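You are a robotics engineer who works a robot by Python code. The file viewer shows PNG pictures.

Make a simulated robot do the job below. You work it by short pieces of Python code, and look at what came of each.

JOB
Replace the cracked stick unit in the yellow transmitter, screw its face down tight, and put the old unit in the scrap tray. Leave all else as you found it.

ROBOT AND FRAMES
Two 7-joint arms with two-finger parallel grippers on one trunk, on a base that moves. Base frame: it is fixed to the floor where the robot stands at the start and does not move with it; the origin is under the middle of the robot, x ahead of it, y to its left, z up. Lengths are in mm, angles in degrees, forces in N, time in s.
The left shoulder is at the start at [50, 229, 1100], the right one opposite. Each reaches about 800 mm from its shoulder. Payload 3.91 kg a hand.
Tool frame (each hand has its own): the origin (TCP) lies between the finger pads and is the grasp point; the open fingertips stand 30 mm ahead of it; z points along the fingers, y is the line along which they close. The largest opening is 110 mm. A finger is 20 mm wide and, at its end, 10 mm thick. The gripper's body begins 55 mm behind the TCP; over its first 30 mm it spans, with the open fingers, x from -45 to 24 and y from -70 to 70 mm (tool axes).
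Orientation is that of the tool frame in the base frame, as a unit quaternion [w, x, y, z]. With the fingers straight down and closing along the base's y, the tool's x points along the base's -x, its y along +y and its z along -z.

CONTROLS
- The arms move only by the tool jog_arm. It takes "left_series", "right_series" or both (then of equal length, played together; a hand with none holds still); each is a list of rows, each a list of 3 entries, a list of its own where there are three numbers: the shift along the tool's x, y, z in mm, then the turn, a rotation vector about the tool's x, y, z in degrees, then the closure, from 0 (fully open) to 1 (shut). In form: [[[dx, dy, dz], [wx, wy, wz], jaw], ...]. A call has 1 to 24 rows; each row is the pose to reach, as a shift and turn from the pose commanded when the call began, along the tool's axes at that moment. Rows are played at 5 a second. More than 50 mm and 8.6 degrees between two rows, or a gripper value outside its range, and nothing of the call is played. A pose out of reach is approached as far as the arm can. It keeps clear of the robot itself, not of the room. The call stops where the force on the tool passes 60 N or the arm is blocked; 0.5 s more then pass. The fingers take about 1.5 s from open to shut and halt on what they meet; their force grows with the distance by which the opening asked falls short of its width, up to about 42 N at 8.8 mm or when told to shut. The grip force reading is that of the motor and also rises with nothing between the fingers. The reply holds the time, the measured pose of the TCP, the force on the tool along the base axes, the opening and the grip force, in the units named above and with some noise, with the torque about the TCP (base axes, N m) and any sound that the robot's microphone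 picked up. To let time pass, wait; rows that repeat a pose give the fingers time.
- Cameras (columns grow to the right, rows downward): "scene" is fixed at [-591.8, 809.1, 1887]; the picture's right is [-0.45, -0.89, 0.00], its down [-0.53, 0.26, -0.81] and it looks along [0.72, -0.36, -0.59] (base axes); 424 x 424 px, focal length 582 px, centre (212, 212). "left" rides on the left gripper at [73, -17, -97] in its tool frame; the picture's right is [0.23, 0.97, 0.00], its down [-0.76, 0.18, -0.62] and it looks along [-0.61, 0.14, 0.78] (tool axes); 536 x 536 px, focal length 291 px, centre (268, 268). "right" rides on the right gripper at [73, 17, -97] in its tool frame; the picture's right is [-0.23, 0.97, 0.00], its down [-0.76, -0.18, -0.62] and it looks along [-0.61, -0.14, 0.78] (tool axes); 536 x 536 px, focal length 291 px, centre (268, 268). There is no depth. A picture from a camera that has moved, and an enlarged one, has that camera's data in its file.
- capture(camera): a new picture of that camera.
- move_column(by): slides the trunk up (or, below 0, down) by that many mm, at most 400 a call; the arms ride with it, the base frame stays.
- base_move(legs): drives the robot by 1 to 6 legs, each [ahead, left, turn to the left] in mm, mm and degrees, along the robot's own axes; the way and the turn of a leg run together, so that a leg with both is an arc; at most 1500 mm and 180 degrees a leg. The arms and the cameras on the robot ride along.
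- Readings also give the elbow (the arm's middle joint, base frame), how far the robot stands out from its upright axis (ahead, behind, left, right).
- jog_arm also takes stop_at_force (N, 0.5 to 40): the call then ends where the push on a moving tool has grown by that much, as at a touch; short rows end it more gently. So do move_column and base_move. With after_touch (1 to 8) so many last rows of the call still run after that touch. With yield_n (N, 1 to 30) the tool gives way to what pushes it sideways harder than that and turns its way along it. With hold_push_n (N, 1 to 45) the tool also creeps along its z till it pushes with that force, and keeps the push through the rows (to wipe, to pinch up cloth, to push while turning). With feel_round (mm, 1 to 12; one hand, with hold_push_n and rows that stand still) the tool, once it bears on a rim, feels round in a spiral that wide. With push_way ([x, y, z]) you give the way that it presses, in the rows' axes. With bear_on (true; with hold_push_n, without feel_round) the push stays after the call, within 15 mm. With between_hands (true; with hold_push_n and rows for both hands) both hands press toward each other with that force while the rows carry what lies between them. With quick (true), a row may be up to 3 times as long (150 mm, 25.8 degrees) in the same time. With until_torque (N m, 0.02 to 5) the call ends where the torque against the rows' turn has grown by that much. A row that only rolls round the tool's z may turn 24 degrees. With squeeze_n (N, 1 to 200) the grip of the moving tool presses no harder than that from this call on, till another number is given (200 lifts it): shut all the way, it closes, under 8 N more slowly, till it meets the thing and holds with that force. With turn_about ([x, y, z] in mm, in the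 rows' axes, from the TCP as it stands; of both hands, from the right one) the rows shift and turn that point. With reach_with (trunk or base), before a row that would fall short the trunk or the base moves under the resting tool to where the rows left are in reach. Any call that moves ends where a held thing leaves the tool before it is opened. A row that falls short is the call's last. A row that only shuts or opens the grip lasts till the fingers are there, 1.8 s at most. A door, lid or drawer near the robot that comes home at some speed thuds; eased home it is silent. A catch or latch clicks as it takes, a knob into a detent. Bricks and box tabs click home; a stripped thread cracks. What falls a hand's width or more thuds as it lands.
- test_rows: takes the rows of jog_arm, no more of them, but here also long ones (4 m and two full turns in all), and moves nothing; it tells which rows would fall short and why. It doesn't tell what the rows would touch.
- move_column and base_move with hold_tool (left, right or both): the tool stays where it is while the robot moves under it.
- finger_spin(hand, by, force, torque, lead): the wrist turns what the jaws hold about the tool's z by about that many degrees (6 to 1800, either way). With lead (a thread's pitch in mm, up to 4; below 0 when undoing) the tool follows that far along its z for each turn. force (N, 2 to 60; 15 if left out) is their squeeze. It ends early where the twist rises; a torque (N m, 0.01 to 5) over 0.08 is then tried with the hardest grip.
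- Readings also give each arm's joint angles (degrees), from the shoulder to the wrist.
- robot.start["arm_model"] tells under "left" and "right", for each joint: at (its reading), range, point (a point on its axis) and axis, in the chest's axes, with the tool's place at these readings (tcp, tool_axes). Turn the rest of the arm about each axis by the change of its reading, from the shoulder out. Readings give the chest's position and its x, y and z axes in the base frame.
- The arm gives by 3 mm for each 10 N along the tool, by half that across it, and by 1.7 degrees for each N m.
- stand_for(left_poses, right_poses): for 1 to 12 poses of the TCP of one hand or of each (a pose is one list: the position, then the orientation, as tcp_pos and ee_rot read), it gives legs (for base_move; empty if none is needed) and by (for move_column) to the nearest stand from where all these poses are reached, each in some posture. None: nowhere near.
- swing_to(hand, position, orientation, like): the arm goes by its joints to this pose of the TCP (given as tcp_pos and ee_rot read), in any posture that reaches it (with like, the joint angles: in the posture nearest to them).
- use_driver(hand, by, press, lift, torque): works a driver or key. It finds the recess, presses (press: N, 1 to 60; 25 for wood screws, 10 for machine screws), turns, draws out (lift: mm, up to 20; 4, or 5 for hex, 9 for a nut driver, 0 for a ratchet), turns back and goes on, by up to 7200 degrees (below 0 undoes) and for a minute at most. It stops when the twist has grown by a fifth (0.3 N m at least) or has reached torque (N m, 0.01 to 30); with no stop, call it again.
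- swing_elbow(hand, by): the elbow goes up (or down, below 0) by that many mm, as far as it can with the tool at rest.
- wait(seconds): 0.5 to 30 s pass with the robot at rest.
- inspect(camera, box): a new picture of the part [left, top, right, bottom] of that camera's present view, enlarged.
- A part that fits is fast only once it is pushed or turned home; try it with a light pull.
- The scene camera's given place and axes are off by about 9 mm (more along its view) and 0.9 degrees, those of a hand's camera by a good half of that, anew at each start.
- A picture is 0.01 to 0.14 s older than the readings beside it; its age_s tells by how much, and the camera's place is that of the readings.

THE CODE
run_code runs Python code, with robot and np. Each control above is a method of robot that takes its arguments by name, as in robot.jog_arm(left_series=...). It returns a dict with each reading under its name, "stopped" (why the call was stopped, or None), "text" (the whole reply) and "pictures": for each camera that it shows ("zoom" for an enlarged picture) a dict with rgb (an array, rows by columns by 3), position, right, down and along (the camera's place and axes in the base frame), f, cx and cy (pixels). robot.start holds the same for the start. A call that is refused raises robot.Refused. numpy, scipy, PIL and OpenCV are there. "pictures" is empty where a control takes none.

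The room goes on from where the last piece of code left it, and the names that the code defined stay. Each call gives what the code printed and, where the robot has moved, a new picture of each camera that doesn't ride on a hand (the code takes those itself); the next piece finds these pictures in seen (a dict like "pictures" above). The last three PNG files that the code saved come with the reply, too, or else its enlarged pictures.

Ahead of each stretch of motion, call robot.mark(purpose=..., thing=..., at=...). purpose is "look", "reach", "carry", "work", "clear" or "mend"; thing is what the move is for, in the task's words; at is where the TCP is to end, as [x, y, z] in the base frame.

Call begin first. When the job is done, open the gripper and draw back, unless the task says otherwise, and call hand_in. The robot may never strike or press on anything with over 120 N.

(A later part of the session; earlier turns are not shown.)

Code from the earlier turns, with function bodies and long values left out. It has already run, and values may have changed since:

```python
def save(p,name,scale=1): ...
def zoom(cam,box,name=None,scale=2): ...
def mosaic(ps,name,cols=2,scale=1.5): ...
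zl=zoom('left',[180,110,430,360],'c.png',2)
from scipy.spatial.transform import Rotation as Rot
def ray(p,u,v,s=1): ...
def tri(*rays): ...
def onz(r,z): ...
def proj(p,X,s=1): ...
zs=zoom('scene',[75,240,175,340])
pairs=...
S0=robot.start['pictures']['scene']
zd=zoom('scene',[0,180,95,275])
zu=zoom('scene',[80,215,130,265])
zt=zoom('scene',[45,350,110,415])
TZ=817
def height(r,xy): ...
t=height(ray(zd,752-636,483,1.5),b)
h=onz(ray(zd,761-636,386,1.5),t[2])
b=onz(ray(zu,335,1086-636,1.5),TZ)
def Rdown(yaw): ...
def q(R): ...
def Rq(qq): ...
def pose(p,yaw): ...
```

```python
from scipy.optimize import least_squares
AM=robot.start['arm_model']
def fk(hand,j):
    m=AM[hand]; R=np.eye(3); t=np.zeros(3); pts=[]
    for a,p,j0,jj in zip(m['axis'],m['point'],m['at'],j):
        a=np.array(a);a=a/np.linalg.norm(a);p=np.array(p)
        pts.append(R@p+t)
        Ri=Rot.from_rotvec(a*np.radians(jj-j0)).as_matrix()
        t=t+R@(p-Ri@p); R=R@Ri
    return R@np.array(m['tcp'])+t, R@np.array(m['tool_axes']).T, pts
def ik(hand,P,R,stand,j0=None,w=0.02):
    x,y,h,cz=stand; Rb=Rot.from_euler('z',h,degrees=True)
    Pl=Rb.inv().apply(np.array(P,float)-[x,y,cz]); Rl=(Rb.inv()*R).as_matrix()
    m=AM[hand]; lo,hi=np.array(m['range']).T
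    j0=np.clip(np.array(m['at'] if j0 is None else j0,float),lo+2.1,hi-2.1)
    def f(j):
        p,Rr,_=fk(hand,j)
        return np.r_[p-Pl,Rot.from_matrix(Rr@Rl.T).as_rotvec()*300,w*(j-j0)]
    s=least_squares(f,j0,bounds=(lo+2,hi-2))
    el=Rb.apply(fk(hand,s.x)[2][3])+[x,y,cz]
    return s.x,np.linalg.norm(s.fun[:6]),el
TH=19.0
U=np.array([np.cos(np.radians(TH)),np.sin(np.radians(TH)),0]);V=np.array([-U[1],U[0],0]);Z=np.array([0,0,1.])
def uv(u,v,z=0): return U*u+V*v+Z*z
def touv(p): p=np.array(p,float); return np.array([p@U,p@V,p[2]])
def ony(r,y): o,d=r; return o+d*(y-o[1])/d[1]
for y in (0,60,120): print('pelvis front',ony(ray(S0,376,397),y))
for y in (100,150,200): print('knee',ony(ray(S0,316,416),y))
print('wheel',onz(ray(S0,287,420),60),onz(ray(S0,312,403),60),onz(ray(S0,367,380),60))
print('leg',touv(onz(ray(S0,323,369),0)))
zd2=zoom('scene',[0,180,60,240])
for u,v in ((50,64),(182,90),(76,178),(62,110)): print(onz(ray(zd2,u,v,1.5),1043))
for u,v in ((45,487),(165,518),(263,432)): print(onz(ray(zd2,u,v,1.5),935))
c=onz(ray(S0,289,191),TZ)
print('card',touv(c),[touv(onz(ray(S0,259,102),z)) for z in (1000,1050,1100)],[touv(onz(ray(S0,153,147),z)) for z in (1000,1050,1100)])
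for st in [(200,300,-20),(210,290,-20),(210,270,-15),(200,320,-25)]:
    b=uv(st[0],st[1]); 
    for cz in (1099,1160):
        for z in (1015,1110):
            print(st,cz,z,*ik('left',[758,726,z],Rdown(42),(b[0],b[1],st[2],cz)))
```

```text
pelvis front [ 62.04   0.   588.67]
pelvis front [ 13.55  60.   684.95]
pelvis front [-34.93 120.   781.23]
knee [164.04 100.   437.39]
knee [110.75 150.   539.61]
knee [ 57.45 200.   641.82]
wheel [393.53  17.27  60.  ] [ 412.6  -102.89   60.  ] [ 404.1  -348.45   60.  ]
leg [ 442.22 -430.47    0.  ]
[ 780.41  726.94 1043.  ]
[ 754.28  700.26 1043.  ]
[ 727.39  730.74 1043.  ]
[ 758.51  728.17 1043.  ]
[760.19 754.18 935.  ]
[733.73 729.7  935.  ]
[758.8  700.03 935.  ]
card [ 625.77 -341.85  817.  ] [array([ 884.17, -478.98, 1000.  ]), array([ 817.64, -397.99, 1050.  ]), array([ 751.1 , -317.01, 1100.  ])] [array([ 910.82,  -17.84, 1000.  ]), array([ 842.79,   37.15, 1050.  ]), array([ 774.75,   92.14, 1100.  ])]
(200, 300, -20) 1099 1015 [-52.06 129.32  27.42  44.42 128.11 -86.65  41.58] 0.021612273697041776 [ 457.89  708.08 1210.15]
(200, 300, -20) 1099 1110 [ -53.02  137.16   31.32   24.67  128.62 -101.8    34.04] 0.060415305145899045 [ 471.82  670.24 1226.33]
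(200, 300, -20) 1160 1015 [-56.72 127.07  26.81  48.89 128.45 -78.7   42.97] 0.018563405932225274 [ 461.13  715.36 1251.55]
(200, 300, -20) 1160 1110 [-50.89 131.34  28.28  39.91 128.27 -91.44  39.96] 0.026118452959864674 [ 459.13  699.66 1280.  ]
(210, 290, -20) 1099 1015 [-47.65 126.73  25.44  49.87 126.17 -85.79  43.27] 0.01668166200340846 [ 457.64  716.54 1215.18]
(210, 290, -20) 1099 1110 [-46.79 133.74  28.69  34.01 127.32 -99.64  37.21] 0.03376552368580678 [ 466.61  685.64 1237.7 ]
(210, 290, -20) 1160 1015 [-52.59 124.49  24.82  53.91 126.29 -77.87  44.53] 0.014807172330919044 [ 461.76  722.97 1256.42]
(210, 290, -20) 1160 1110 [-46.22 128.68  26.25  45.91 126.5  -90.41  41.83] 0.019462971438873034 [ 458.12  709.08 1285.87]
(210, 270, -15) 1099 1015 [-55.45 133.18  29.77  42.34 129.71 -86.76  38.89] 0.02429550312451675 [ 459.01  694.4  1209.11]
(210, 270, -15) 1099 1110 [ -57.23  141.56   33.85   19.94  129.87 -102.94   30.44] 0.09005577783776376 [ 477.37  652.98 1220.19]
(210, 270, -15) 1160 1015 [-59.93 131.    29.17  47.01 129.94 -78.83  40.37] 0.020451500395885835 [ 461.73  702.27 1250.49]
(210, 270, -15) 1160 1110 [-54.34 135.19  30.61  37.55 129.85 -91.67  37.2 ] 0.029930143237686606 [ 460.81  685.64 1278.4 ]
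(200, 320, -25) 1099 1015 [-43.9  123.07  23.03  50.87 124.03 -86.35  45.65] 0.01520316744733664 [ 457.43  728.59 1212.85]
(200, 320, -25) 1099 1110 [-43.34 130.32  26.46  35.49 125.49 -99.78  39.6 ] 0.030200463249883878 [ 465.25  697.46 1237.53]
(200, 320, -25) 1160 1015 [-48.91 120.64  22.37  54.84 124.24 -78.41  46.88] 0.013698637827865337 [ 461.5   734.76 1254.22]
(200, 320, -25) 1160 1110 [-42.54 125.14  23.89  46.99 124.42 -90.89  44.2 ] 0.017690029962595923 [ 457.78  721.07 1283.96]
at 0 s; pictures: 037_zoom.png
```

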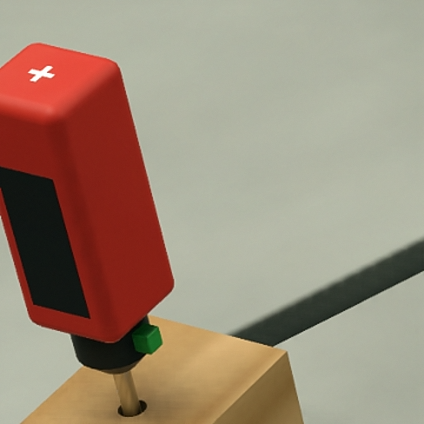

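```python
import cv2
def camR(p):
    M=np.array([p['right'],p['down'],p['along']]).T
    return Rot.from_matrix(M)
rs=[robot.capture(camera='left') for _ in range(8)]
print(rs[0].keys())
P=np.array([r['pictures']['left']['position'] for r in rs]); print(P.mean(0),P.std(0))
print(np.degrees(np.array([(camR(r['pictures']['left'])*camR(rs[0]['pictures']['left']).inv()).as_rotvec() for r in rs])).std(0))
for h in ('left','right'):
    p=robot.capture(camera=h)['pictures'][h]; R=Rq(robot.start[h+'_ee_rot'])
    print(R.inv().apply(p['position']-np.array(robot.start[h+'_tcp_pos'])),(R.inv()*camR(p)).as_matrix().T.round(4).tolist(),p['f'],p['cx'],p['cy'])
def hires(cam,box,n=2):
    # n x n enlarged tiles joined into one picture
    l,t,r,b=box; s=(r-l)/n; rows=[]; first=None
    for i in range(n):
        row=[]
        for j in range(n):
            p=zoom(cam,[l+j*s,t+i*s,l+(j+1)*s,t+(i+1)*s]); row.append(p['rgb'])
            if first is None: first=dict(p)
        rows.append(np.hstack(row))
    first['rgb']=np.vstack(rows); return first
VW={}
VW['L0']=hires('left',[180,110,430,360]); VW['L0']['hand']='left'
save(VW['L0'],'a.png')
print({k:v for k,v in VW['L0'].items() if k!='rgb'})
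```

```text
dict_keys(['stopped', 'text', 'taken', 'pictures'])
[ 317.1  405.2 1161.6] [0. 0. 0.]
[0. 0. 0.]
[ 72.83 -16.15 -98.1 ] [[0.2259, 0.9742, -0.0009], [-0.7619, 0.1761, -0.6233], [-0.6071, 0.1415, 0.782]] 290.6 268.0 268.0
[ 74.07  17.15 -96.2 ] [[-0.2289, 0.9735, 0.0017], [-0.7613, -0.1779, -0.6235], [-0.6066, -0.144, 0.7818]] 290.6 268.0 268.0
{'position': array([ 317.1,  405.2, 1161.6]), 'right': array([-0.23,  0.97,  0.  ]), 'down': array([0.76, 0.18, 0.62]), 'along': array([ 0.61,  0.14, -0.78]), 'f': 1245.9, 'cx': 377.3, 'cy': 677.5, 'age_s': 0.034, 'hand': 'left'}
at 0 s; pictures: a.png
```

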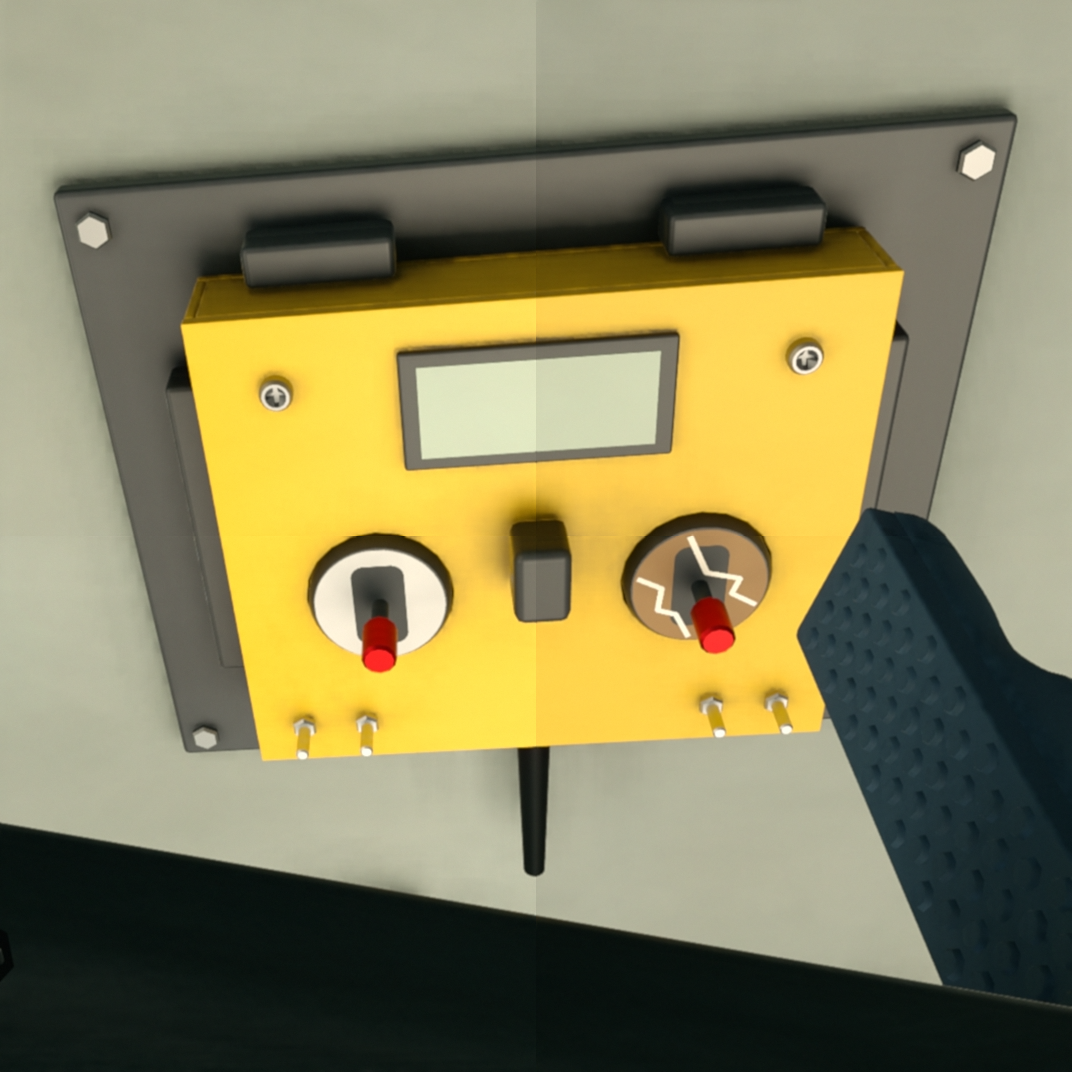

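```python
def brief(r,hands=('left','right')):
    print('stopped:',r.get('stopped'),'t',r.get('time_s'))
    for h in hands:
        if h+'_tcp_pos' in r:
            print(h,'pos',r[h+'_tcp_pos'],'F',r[h+'_force'],'T',r[h+'_ft_torque'],'gap',r[h+'_finger_gap'],'gf',r[h+'_gripper_force'],'j',r[h+'_joint angles'],'el',r[h+'_elbow'])
    known=('time_s','left_','right_','trunk travel','robot x','stands out','chest ')
    for l in r['text'].split('\n'):
        if not l.startswith(known) or 'mean' in l: print('  >',l)
robot.mark(purpose='reach',thing='electric driver',at=[758,726,1015])
r=robot.move_column(by=70); brief(r)
VW['L1']=hires('left',[180,100,400,320]); VW['L1']['hand']='left'
r=robot.base_move(legs=[[31,367,-22]]); print(r['text']); last=r
pl=robot.capture(camera='left')['pictures']['left']; pr=robot.capture(camera='right')['pictures']['right']
mosaic([pl,pr],'a.png')
```

```text
stopped: None t 1.4
left pos [389.6, 423.7, 1132.8] F [-0.1, 0.5, -0.7] T [0.01, -0.01, 0.0] gap 109.9 gf 0.1 j [-14.5, 115.0, 24.2, 100.5, 115.3, -93.1, 19.7] el [102.4, 505.7, 1296.7]
right pos [282.5, 56.3, 1120.8] F [1.0, -0.1, 0.0] T [0.03, 0.0, 0.01] gap 110.0 gf 0.1 j [95.0, 0.5, -67.2, 106.9, -77.9, 110.2, -70.4] el [358.6, -209.4, 1201.6]
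time_s: 5.3
left_tcp_pos: [619.2, 594.4, 1136.2]
left_ee_rot: [-0.001, 0.189, 0.982, 0.0]
left_force: [0.1, 0.5, -0.2]
left_ft_torque: [0.05, -0.02, 0.02]
left_finger_gap: 109.9
left_gripper_force: 0.1
left_joint angles: [-14.5, 115.1, 24.2, 100.4, 115.3, -93.1, 19.7]
left_elbow: [384.2, 781.6, 1299.2]
right_tcp_pos: [382.6, 294.3, 1121.8]
right_ee_rot: [0.0, 0.191, 0.982, 0.0]
right_force: [-1.2, 0.6, -0.1]
right_ft_torque: [0.03, 0.01, 0.01]
right_finger_gap: 110.0
right_gripper_force: 0.0
right_joint angles: [95.1, 0.5, -67.1, 106.9, -77.9, 110.2, -70.4]
right_elbow: [350.6, 16.8, 1203.9]
trunk travel left (down, up): [-389.0, 114.0]
robot x, y, heading: [97.0, 350.3, -22.0]
stands out: [435.0, 295.0, 575.0, 295.0]
chest position: [99.3, 347.5, 1169.7]
chest axes: [[0.9271, -0.3747, 0.0002], [0.3747, 0.9271, 0.0003], [-0.0003, -0.0002, 1.0]]
at 5 s; pictures: scene, a.png
```

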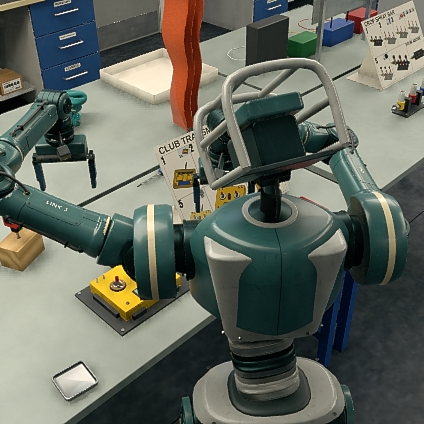

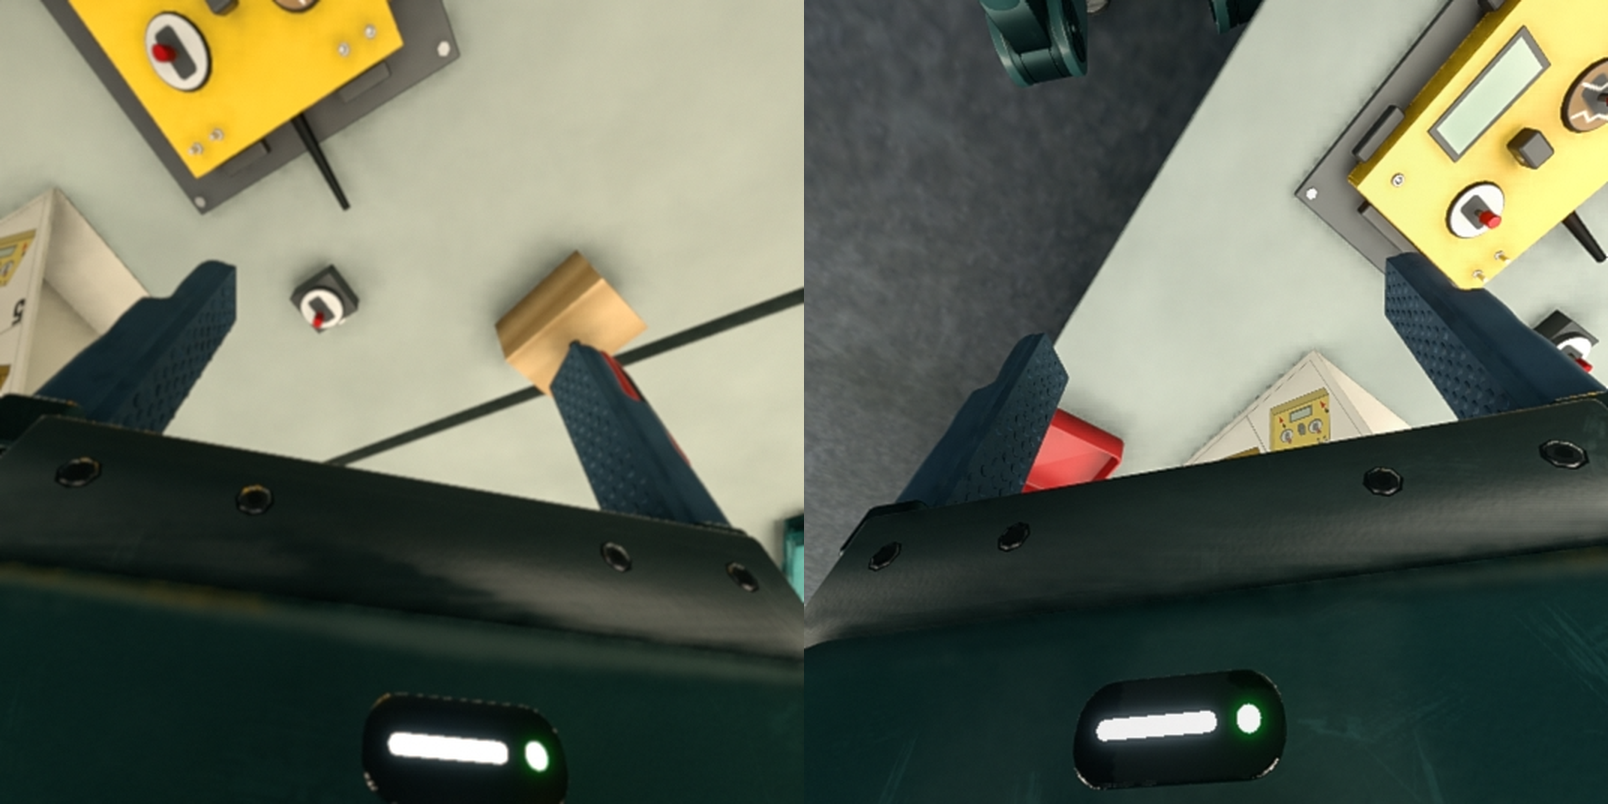

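```python
VW['L2']=hires('left',[80,0,440,360],3); VW['L2']['hand']='left'
VW['R2']=hires('right',[316,0,536,220],2); VW['R2']['hand']='right'
save(VW['L1'],'a.png');save(VW['L2'],'b.png');save(VW['R2'],'c.png')
```

```text
at 5 s; pictures: a.png, b.png, c.png
```

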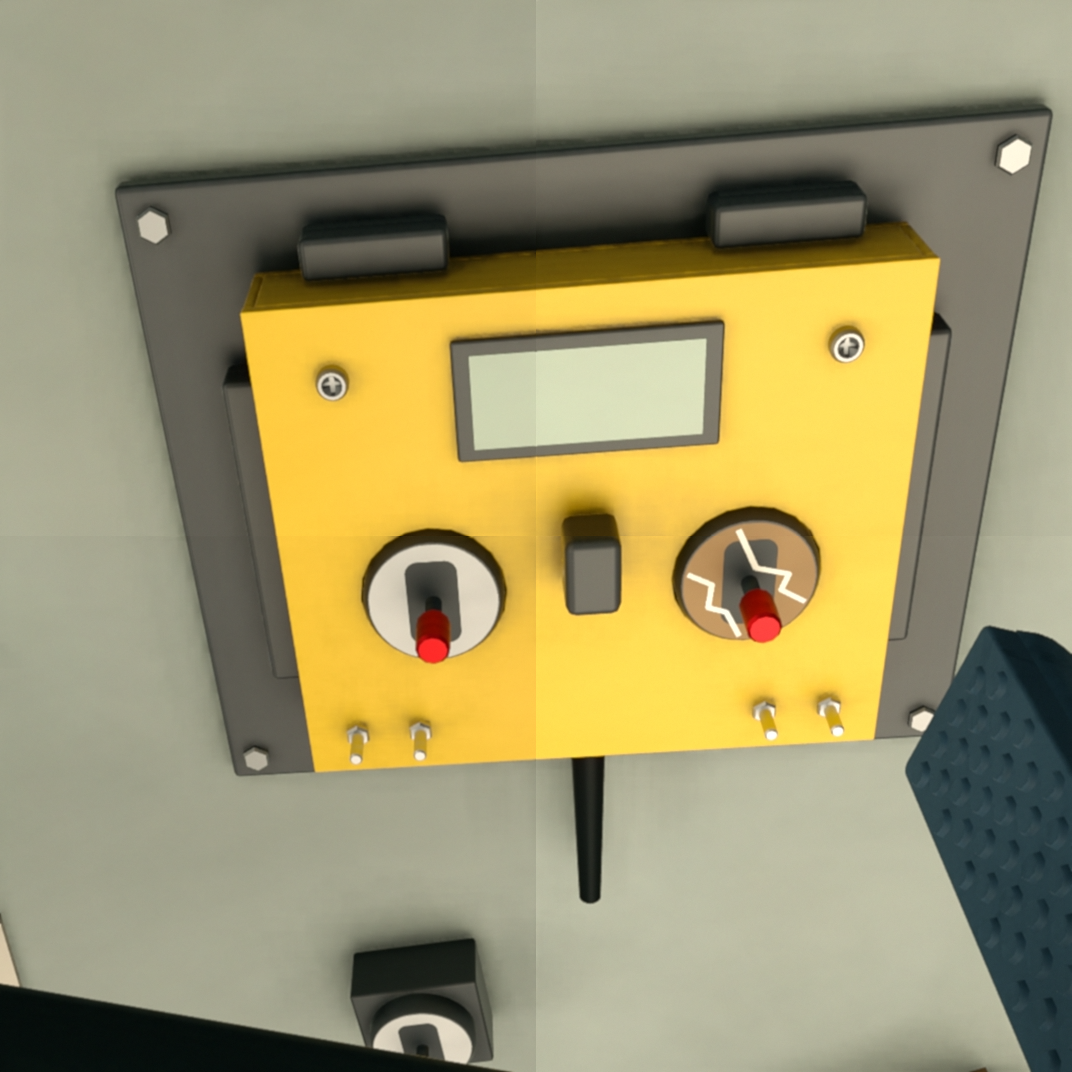

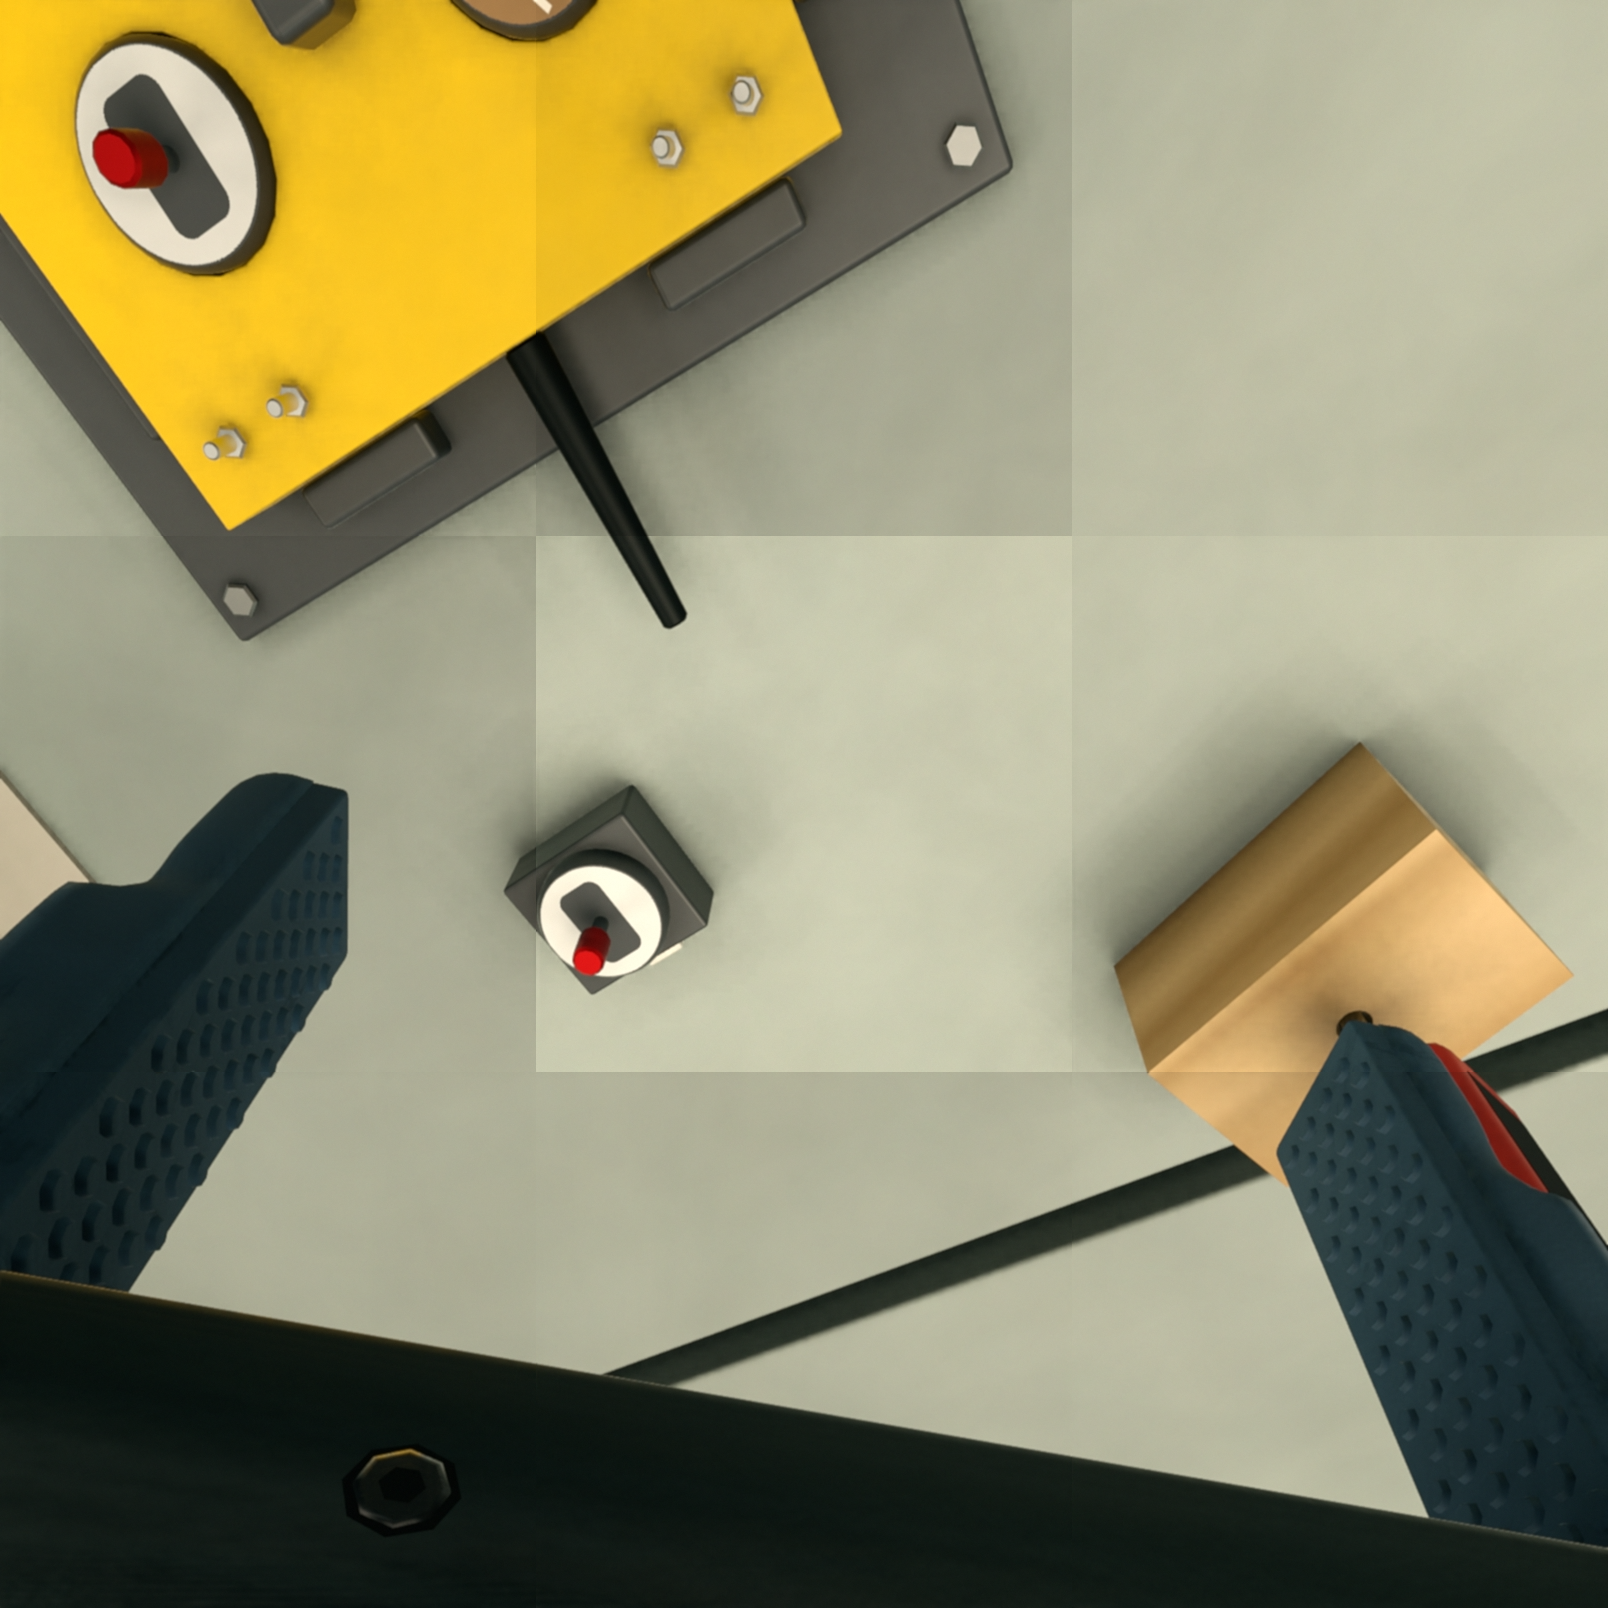

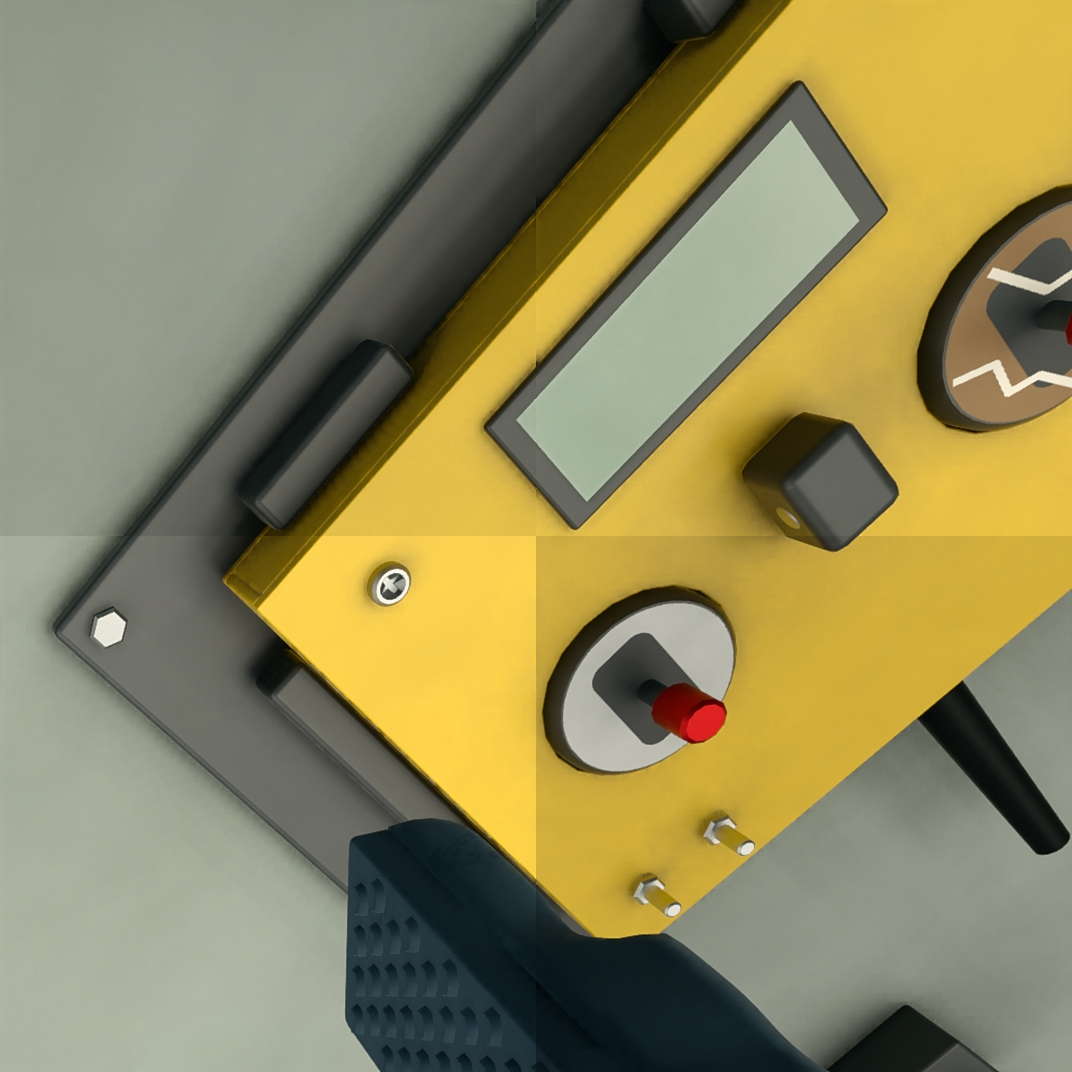

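```python
def nomcam(hand):
    s=-1 if hand=='left' else 1
    az=np.radians(13.17)*s; ct,st=0.7819,0.6234
    rad=np.array([np.cos(az),np.sin(az),0])
    along=-st*rad+ct*Z; down=-ct*rad-st*Z; right=np.cross(down,along)
    return 75*rad+[0,0,-97.0],Rot.from_matrix(np.array([right,down,along]).T)
NOM={h:nomcam(h) for h in ('left','right')}
def toolpose(p,hand=None):
    t,Rc=NOM[hand or p['hand']]; R=camR(p)*Rc.inv(); return np.array(p['position'])-R.apply(t),R
def tp(hand): return toolpose(robot.capture(camera=hand)['pictures'][hand],hand)
zs['hand']='scene'; VW['S0']=zs
OBS={'L0':dict(screwL=(805.5,357.5),screwR=(276,396),boltNL=(977.5,161),boltNR=(92.5,231),boltFR=(205,738),NL=(903,270),NR=(182,324),FL=(822,731),FR=(262,760),knobL=(716.5,639),knobR=(379.5,659.5),lNL=(661,351),lNR=(416,368),lFL=(656,443),lFR=(422,459.5),t1=(786,729),t2=(719.5,732),t3=(366,751),t4=(302.5,754)),
'L1':dict(screwL=(847.5,346),screwR=(332,385),boltNL=(1014,155),boltNR=(153,226),boltFR=(256,759),boltFL=(922,720),NL=(939,258),NR=(242,313),FL=(874,739),FR=(314,772),knobL=(764,627),knobR=(432.5,650),lNL=(706.5,338),lNR=(469,356),lFL=(703,434),lFR=(475,450.5),t1=(838,731),t2=(770.5,734.5),t3=(419.5,755),t4=(356,759),spNLb=(474,939),spNRb=(354,954)),
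'L2':dict(knobR=(116,158),t1=(741,92),t2=(660,147),t3=(274,408),t4=(211,451),FL=(841,132),FR=(229,530),boltFL=(964,145),boltFR=(238,600),spNLb=(633,785),spNRb=(519,857),bkNLb=(1360,742),bkNRb=(1114,967),bkNLt=(1437,830),bkNRt=(1148,1073)),
'R2':dict(screwR=(391,585),boltNR=(109,628),NR=(258,609),lNL=(791,121),lNR=(516,420),lFL=(859,220),lFR=(588,502),knobR=(705,722),t3=(746,848),t4=(673,909)),
'S0':{k:(a/1.5,b/1.5) for k,(a,b) in dict(screwL=(335,398),boltNL=(303,571),boltFL=(28,338),NL=(329,459),FL=(92,272),FR=(435,67),knobL=(265,233),knobR=(445,124)).items()},
'S1':{k:((a-636)/1.5,b/1.5) for k,(a,b) in dict(bkNLb=(788,613),bkNRb=(937,460),bkNLt=(752,483),bkNRt=(908,334)).items()}}
zd['hand']='scene'; VW['S1']=zd
FING=[('L2',(347,792),1,-1),('L2',(347,955),-1,-1),('L2',(1350,1022),1,1),('L2',(1277,1152),-1,1),('R2',(350,840),1,1),('R2',(346,1018),-1,1),('Rf',(243/1.5,334/1.5),1,-1),('Rf',(264/1.5,378/1.5),-1,-1)]
pr['hand']='right'; VW['Rf']=pr
CAL={h:np.zeros(6) for h in ('left','right','scene')}
def fix(p,c=None,e=None):
    c=CAL[p['hand']] if c is None else c
    if e is not None: c=c+e
    R=camR(p); M=(R*Rot.from_rotvec(np.radians(c[3:]))).as_matrix()
    o=dict(p); o['position']=np.array(p['position'])+R.apply(c[:3]); o['right'],o['down'],o['along']=M.T; return o
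PT={}; VE={}
LEVEL=[['NL','NR','FL','FR'],['boltNL','boltNR','boltFL','boltFR'],['lNL','lNR','lFL','lFR'],['t1','t2','t3','t4'],['screwL','screwR'],['bkNLb','bkNRb']]
def bundle(verbose=True):
    cnt={}
    for v in OBS:
        for k in OBS[v]: cnt[k]=cnt.get(k,0)+1
    names=[k for k in cnt if cnt[k]>1]; views=list(OBS); hs=['left','right','scene']
    X0=np.array([tri(*[ray(fix(VW[v]),*OBS[v][k]) for v in OBS if k in OBS[v]])[0] for k in names])
    ix={k:i for i,k in enumerate(names)}; nv=len(views)
    def un(x): return x[:18].reshape(3,6),x[18:21],x[21:21+6*nv].reshape(nv,6),x[21+6*nv:].reshape(-1,3)
    dat={v:([ix[k] for k in OBS[v] if k in ix],np.array([OBS[v][k] for k in OBS[v] if k in ix])) for v in views}
    def pj(p,X):
        d=X-p['position']; z=d@p['along']; return np.c_[p['cx']+p['f']*(d@p['right'])/z,p['cy']+p['f']*(d@p['down'])/z]
    def f(x,show=False):
        C,F,E,X=un(x); res=[]
        for i,v in enumerate(views):
            p=fix(VW[v],C[hs.index(VW[v]['hand'])],E[i]); e=pj(p,X[dat[v][0]])-dat[v][1]; res.append(e.ravel()/0.8)
            if show: print(v,'rms %.2f max %.2f'%(np.sqrt((e**2).mean()),abs(e).max()),names[dat[v][0][abs(e).max(1).argmax()]],E[i])
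            res.append(E[i]/(np.array([.15]*3+[.02]*3) if VW[v]['hand']!='scene' else 0.001))
        for v,px,sx,sy in FING:
            P,R=toolpose(VW[v]); p=fix(VW[v],C[hs.index(VW[v]['hand'])])
            e=(proj(p,P+R.apply([sx*F[0],sy*F[1],F[2]]))-px)/p['f']*150; res.append(e/0.4)
        res.append((F-[10,55,30])/[2,1,0.7])
        res.append((C/np.array([[3]*3+[.35]*3]*2+[[7]*3+[.6]*3])).ravel())
        for g in LEVEL:
            z=np.array([X[ix[k],2] for k in g if k in ix]); 
            if len(z): res.append((z-z.mean())/0.15)
        return np.concatenate(res)
    x0=np.r_[np.concatenate([CAL[h] for h in hs]),10,55,30,np.zeros(6*nv),X0.ravel()]
    s=least_squares(f,x0,loss='soft_l1',f_scale=2,x_scale='jac',max_nfev=40)
    C,F,E,X=un(s.x); sd=np.sqrt(np.diag(np.linalg.inv(s.jac.T@s.jac))); Cs,Fs,Es,Xs=un(sd)
    for i,h in enumerate(hs): CAL[h]=C[i].copy(); print(h,C[i],Cs[i])
    print('finger',F); f(s.x,True)
    for i,v in enumerate(views): VE[v]=E[i]
    for k in names:
        PT[k]=X[ix[k]]
        if verbose is True or (verbose and k in verbose): print(k,X[ix[k]],touv(X[ix[k]])[:2],Xs[ix[k]])
bundle()
print(tp('left')[0],tp('right')[0])
```

```text
left [-0.6   2.8   4.39  0.2  -0.27 -0.82] [0.32 0.55 1.41 0.1  0.09 0.07]
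right [-2.66  5.15  3.58  0.01  0.11  0.04] [0.39 0.59 1.58 0.13 0.11 0.09]
scene [-4.37  3.23  5.18  0.25  0.    0.55] [3.61 4.62 3.6  0.17 0.14 0.15]
finger [ 9.17 54.36 29.87]
L0 rms 0.42 max 1.63 FL [-0.35 -0.09 -0.05  0.01 -0.03 -0.01]
L1 rms 0.50 max 1.51 spNRb [0.73 0.03 0.25 0.   0.2  0.  ]
L2 rms 0.41 max 1.16 spNRb [-0.01  0.07 -0.08 -0.01 -0.01  0.01]
R2 rms 0.34 max 0.77 lFL [-0.06  0.02 -0.04 -0.   -0.   -0.  ]
S0 rms 0.97 max 3.32 NL [ 0. -0.  0.  0.  0.  0.]
S1 rms 0.16 max 0.32 bkNRt [-0.  0. -0. -0. -0. -0.]
screwL [426.27 539.02 859.55] [578.53 370.88] [0.8  0.52 1.51]
screwR [469.13 409.94 859.56] [577.03 234.87] [0.76 0.37 1.52]
boltNL [378.17 572.71 826.22] [544.02 418.39] [0.83 0.57 1.43]
boltNR [450.47 354.15 826.26] [541.23 188.2 ] [0.71 0.4  1.43]
boltFR [621.42 410.69 826.23] [721.27 186.  ] [0.78 0.44 1.43]
NL [400.61 553.33 856.34] [558.93 392.76] [0.78 0.51 1.4 ]
NR [457.19 383.17 856.3 ] [557.03 213.44] [0.7  0.36 1.41]
FL [542.74 600.85 856.34] [708.79 391.42] [0.81 0.47 1.39]
FR [599.51 429.86 856.22] [706.8  211.26] [0.74 0.41 1.4 ]
knobL [496.86 539.08 887.45] [645.3  347.94] [0.9  0.56 1.62]
knobR [525.84 451.9  888.  ] [644.32 256.08] [0.73 0.35 1.34]
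lNL [433.49 502.62 859.48] [573.51 334.11] [0.78 0.47 1.53]
lNR [452.85 443.51 859.49] [572.57 271.91] [0.77 0.37 1.53]
lFL [458.15 510.87 859.46] [599.51 333.88] [0.8  0.49 1.53]
lFR [477.94 451.87 859.5 ] [599.01 271.65] [0.8  0.38 1.53]
t1 [533.63 580.87 871.34] [693.67 375.49] [0.78 0.42 1.36]
t2 [539.93 561.8  871.27] [693.42 355.4 ] [0.77 0.4  1.36]
t3 [573.97 459.21 871.24] [692.2  247.32] [0.73 0.37 1.35]
t4 [580.26 440.31 871.22] [692.   227.41] [0.73 0.37 1.36]
boltFL [548.99 629.41 826.28] [724.   416.38] [0.85 0.52 1.42]
spNLb [694.88 509.67 816.51] [822.95 255.67] [0.85 0.51 1.68]
spNRb [713.75 465.35 816.98] [826.37 207.62] [0.94 0.57 1.77]
bkNLb [713.73 741.64 816.21] [916.3  468.87] [1.11 0.82 2.01]
bkNRb [783.32 663.42 816.21] [956.63 372.25] [1.26 0.7  2.02]
bkNLt [714.3  742.04 885.02] [916.97 469.06] [1.07 0.81 1.92]
bkNRt [784.1  663.55 884.15] [957.41 372.12] [1.55 0.68 2.3 ]
[ 619.31  593.48 1134.66] [ 383.04  296.02 1121.47]
at 5 s; pictures: none, as the robot has not moved
```

```python
from scipy.spatial.transform import Slerp
from scipy.ndimage import gaussian_filter1d
JAW={'left':0.0,'right':0.0}
def jw(mm): return float(np.clip(1-mm/110,0,1))
def path(hand,wps,start=None,blend=25):
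    # wps: list of (pos or None, Rot or None, jaw or None); returns dense rounded path
    P0,R0=start or tp(hand); Ps=[P0];Rs=[R0];Js=[JAW[hand]]
    for p,R,j in wps:
        Ps.append(Ps[-1] if p is None else np.array(p,float));Rs.append(Rs[-1] if R is None else R);Js.append(Js[-1] if j is None else j)
    L=[0]
    for i in range(1,len(Ps)):
        L.append(L[-1]+max(np.linalg.norm(Ps[i]-Ps[i-1]),np.degrees((Rs[i]*Rs[i-1].inv()).magnitude())*5.8,1e-3))
    s=np.linspace(0,L[-1],600); Ps=np.array(Ps)
    D=np.array([np.interp(s,L,Ps[:,k]) for k in range(3)]).T
    if len(wps)>1 and blend>0:
        sg=min(blend/2/(s[1]-s[0]),100); n=500
        E=np.vstack([2*D[0]-D[n:0:-1],D,2*D[-1]-D[-2:-n-2:-1]]); D=gaussian_filter1d(E,sg,axis=0)[n:-n]
    return dict(P0=P0,R0=R0,s=s,D=D,sl=Slerp(L,Rot.concatenate(Rs)),L=L,Js=Js)
def rows_of(pa,n,ease=0.3):
    t=np.linspace(0,1,401); v=np.clip(np.minimum(t,1-t)/ease,0,1) if ease else np.ones(401)
    c=np.cumsum(v); c=(c-c[0])/(c[-1]-c[0]); out=[]
    for k in range(1,n+1):
        s=min(np.interp(k/n,t,c)*pa['L'][-1],pa['L'][-1]); p=np.array([np.interp(s,pa['s'],pa['D'][:,i]) for i in range(3)])
        out.append([pa['R0'].inv().apply(p-pa['P0']).tolist(),np.degrees((pa['R0'].inv()*pa['sl'](s)).as_rotvec()).tolist(),float(np.interp(s,pa['L'],pa['Js']))])
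    return out
def go(left=None,right=None,step=40,test=False,hold=0,blend=25,quiet=False,**kw):
    global last
    pas={h:path(h,w,blend=blend) for h,w in (('left',left),('right',right)) if w}
    Lm=max(p['L'][-1] for p in pas.values()); ease=0.3
    n=max(2,int(np.ceil(Lm/step/(1-ease))))
    if n>24-hold:
        n=24-hold; ease=min(0.3,1-Lm/n/48)
        assert ease>0.02,'too long'
    a={}
    for h,p in pas.items():
        rw=rows_of(p,n,ease); a[h+'_series']=rw+[rw[-1]]*hold
    if test: print(robot.test_rows(**a)['text']); return
    r=robot.jog_arm(**a,**kw); last=r
    for h,p in pas.items(): JAW[h]=p['Js'][-1]
    if not quiet: brief(r,list(pas))
    return r
def look(hand,box=None,n=1):
    p=robot.capture(camera=hand)['pictures'][hand] if box is None else hires(hand,box,n)
    p['hand']=hand; return p
def lookat(hand,X,size=90,n=1):
    p=fix(look(hand)); W=p['rgb'].shape[0]; c=np.clip(np.round(proj(p,X)-size/2),0,W-size)
    return look(hand,[c[0],c[1],c[0]+size,c[1]+size],n)
def fr(v,u,w,s=1):
    p=VW[v] if isinstance(v,str) else v
    return ray(fix(p,e=VE.get(v) if isinstance(v,str) else None),u,w,s)
zd2['hand']='scene'
hole,e=tri(fr('S1',761-636,386,1.5),fr('L2',1355,1025)); print(hole,e)
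top=height(fr(zd2,62,110,1.5),hole); print(top)
print(np.degrees(np.arctan2(*(PT['bkNLb']-PT['bkNRb'])[1::-1]))-90)
w=[([hole[0],hole[1],1105],Rdown(42),jw(75))]
go(left=w,test=True)
robot.mark(purpose='reach',thing='electric driver',at=[float(hole[0]),float(hole[1]),1012])
go(left=w)
VW['L3']=look('left',[150,60,430,340],2); save(VW['L3'],'a.png'); save(look('left'),'b.png')
```

```text
[774.19 725.7  885.98] [0.21, 0.21]
[ 774.28  727.15 1043.06]
41.65617700153936
every row is in reach
stopped: None t 8.4
left pos [773.6, 725.6, 1103.3] F [0.8, -1.2, -0.7] T [-0.01, 0.0, 0.01] gap 75.5 gf 0.1 j [-50.7, 129.1, 25.7, 40.2, 129.2, -89.6, 39.4] el [476.8, 698.3, 1283.8]
  > left joints allow a turn about the tool's z of: [210.0, -140.0]
at 8 s; pictures: scene, a.png, b.png
```

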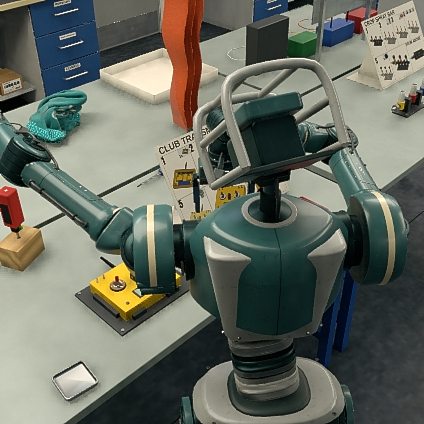

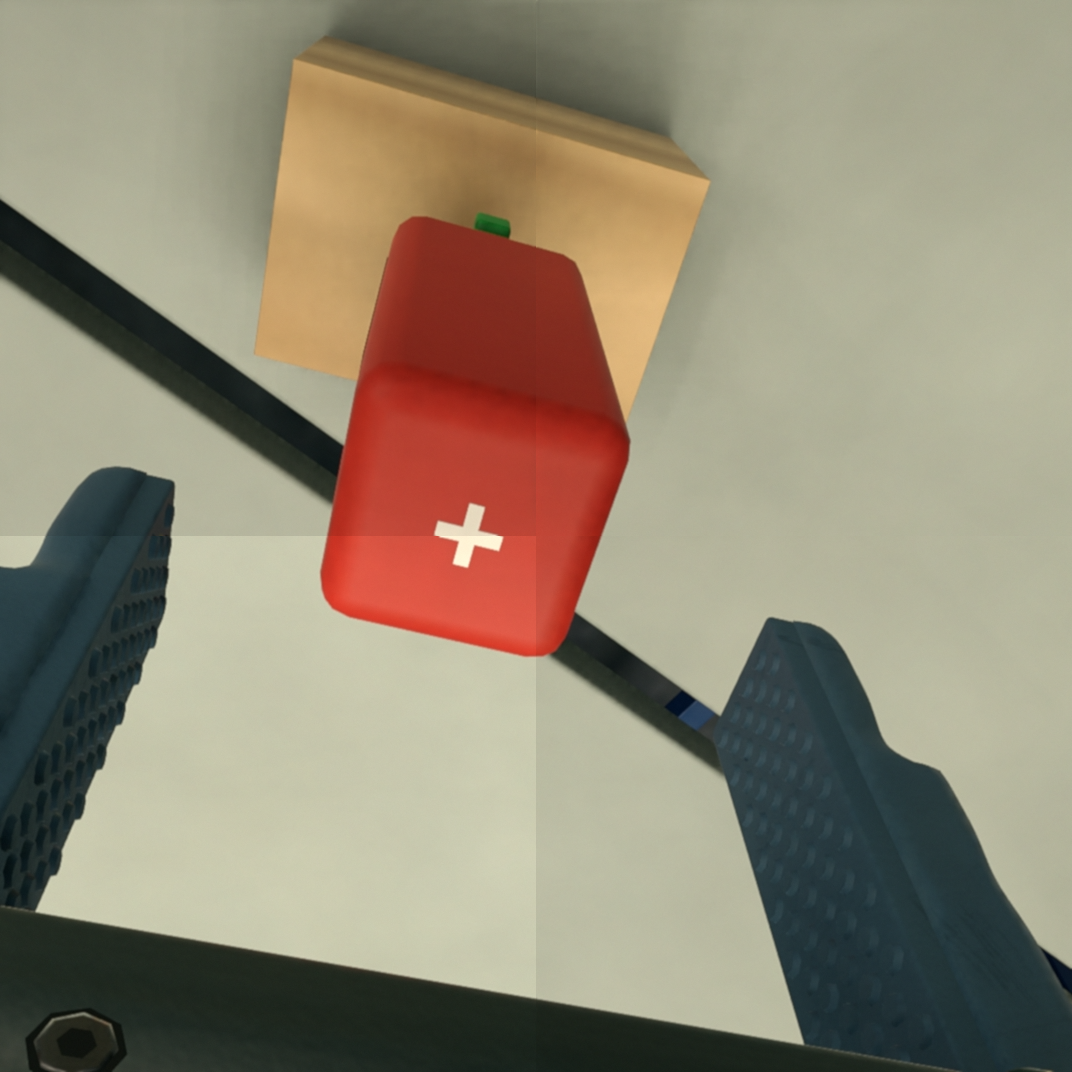

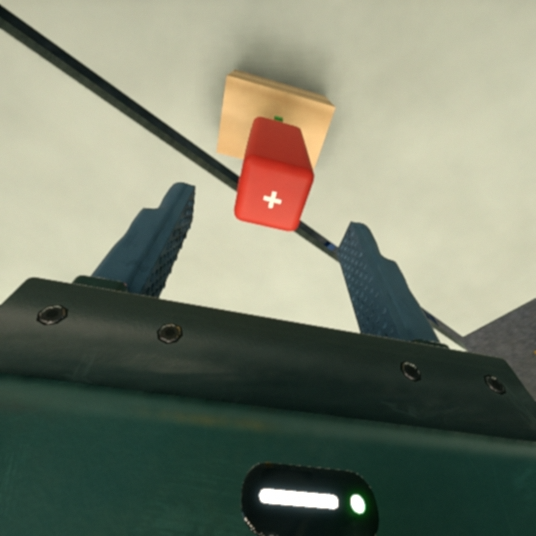

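```python
OBS['L3']=dict(bkNLb=(669,134),bkNRb=(327,36),bkNLt=(711,181),bkNRt=(294,60),dtop=(468.5,535.5))
OBS['S1']['dtop']=((676-636)/1.5,70/1.5)
FING+=[]
del OBS['L1']
bundle(['dtop','bkNLt','bkNRt','bkNLb','screwL','screwR'])
def hd(a,b): d=np.array(b)-np.array(a); return np.degrees(np.arctan2(d[1],d[0]))
a,b=onz(fr('L3',428,216.5),935),onz(fr('L3',562,253),935); print(a,b,hd(a,b)-90)
a,b=onz(fr('L3',352,617),1042),onz(fr('L3',522,655.5),1042); print(a,b,hd(a,b)-90)
print(hd(PT['bkNRt'],PT['bkNLt'])-90)
hole,e=tri(fr('S1',761-636,386,1.5),fr('L2',1355,1025)); print(hole,e)
print((onz(fr('L3',255,354),PT['bkNLt'][2])+PT['bkNLt'])/2)
print(tp('left')[0])
```

```text
left [-0.35  2.88  2.19  0.13 -0.37 -0.83] [0.32 0.51 1.02 0.1  0.07 0.05]
right [-2.53  5.25  1.73 -0.05  0.06  0.05] [0.4  0.56 1.19 0.12 0.11 0.07]
scene [-6.24  1.48  3.45  0.24  0.07  0.46] [3.44 4.24 2.69 0.15 0.13 0.13]
finger [ 9.32 55.16 30.03]
L0 rms 0.43 max 1.52 FL [ 0.03 -0.    0.1   0.    0.   -0.  ]
L2 rms 0.44 max 1.46 bkNLb [ 0.01  0.01 -0.05  0.   -0.   -0.  ]
R2 rms 0.26 max 0.51 lFL [-0.05  0.02 -0.03 -0.   -0.   -0.  ]
S0 rms 0.91 max 3.00 NL [ 0.  0.  0. -0.  0.  0.]
S1 rms 0.33 max 0.71 bkNLb [-0. -0. -0.  0. -0. -0.]
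L3 rms 0.68 max 1.41 bkNLb [-0.01 -0.01 -0.01 -0.   -0.    0.  ]
screwL [425.51 539.   861.57] [577.81 371.1 ] [0.45 0.5  1.33]
screwR [468.31 410.14 861.57] [576.32 235.33] [0.49 0.34 1.34]
bkNLb [713.15 741.12 817.37] [915.58 468.56] [0.43 0.38 1.48]
bkNLt [713.3  742.04 886.84] [916.02 469.38] [0.36 0.33 1.34]
bkNRt [783.57 663.41 885.44] [956.87 372.16] [0.48 0.34 1.46]
dtop [ 775.88  727.33 1042.98] [970.4 435.1] [0.48 0.52 1.45]
[769.97 702.27 935.  ] [749.75 724.87 935.  ] 41.821162274703084
[ 799.81  728.91 1042.  ] [ 780.74  750.5  1042.  ] 41.447240336729465
41.79120485981795
[773.58 725.67 887.29] [0.21, 0.21]
[774.4  725.91 886.84]
[ 774.48  724.51 1104.78]
at 8 s; pictures: none, as the robot has not moved
```

```python
DG=np.array([775.2,726.9,1006.])
robot.mark(purpose='reach',thing='electric driver',at=DG.tolist())
go(left=[(DG,Rdown(41.7),jw(56))],step=30)
def grip(hand,j,n=1,**kw):
    global last
    r=robot.jog_arm(**{hand+'_series':[[[0,0,0],[0,0,0],j]]*n},**kw); JAW[hand]=j; last=r; brief(r,[hand]); return r
print(tp('left')[0])
grip('left',1.0,2)
DGP=tp('left'); print(DGP[0])
mosaic([look('left'),zoom('scene',[0,170,100,270])],'a.png')
```

```text
stopped: None t 9.7
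left pos [775.6, 727.3, 1005.3] F [-0.4, 0.3, -0.9] T [0.0, -0.02, 0.04] gap 57.8 gf 0.0 j [-58.9, 125.0, 26.4, 47.0, 128.7, -77.1, 41.6] el [478.7, 710.5, 1249.0]
  > left joints allow a turn about the tool's z of: [210.0, -140.0]
[ 777.07  728.05 1005.97]
stopped: None t 10.7
left pos [775.6, 727.3, 1005.3] F [0.2, 0.3, 0.6] T [0.01, -0.05, 0.01] gap 41.7 gf 42.5 j [-58.9, 125.0, 26.4, 47.0, 128.7, -77.1, 41.6] el [478.7, 710.5, 1249.0]
  > left_mean force: [-0.07, 0.05, -0.03]
  > right_mean force: [0.09, 0.25, -0.15]
  > left joints allow a turn about the tool's z of: [210.0, -140.0]
[ 777.11  728.04 1005.98]
at 11 s; pictures: scene, a.png
```

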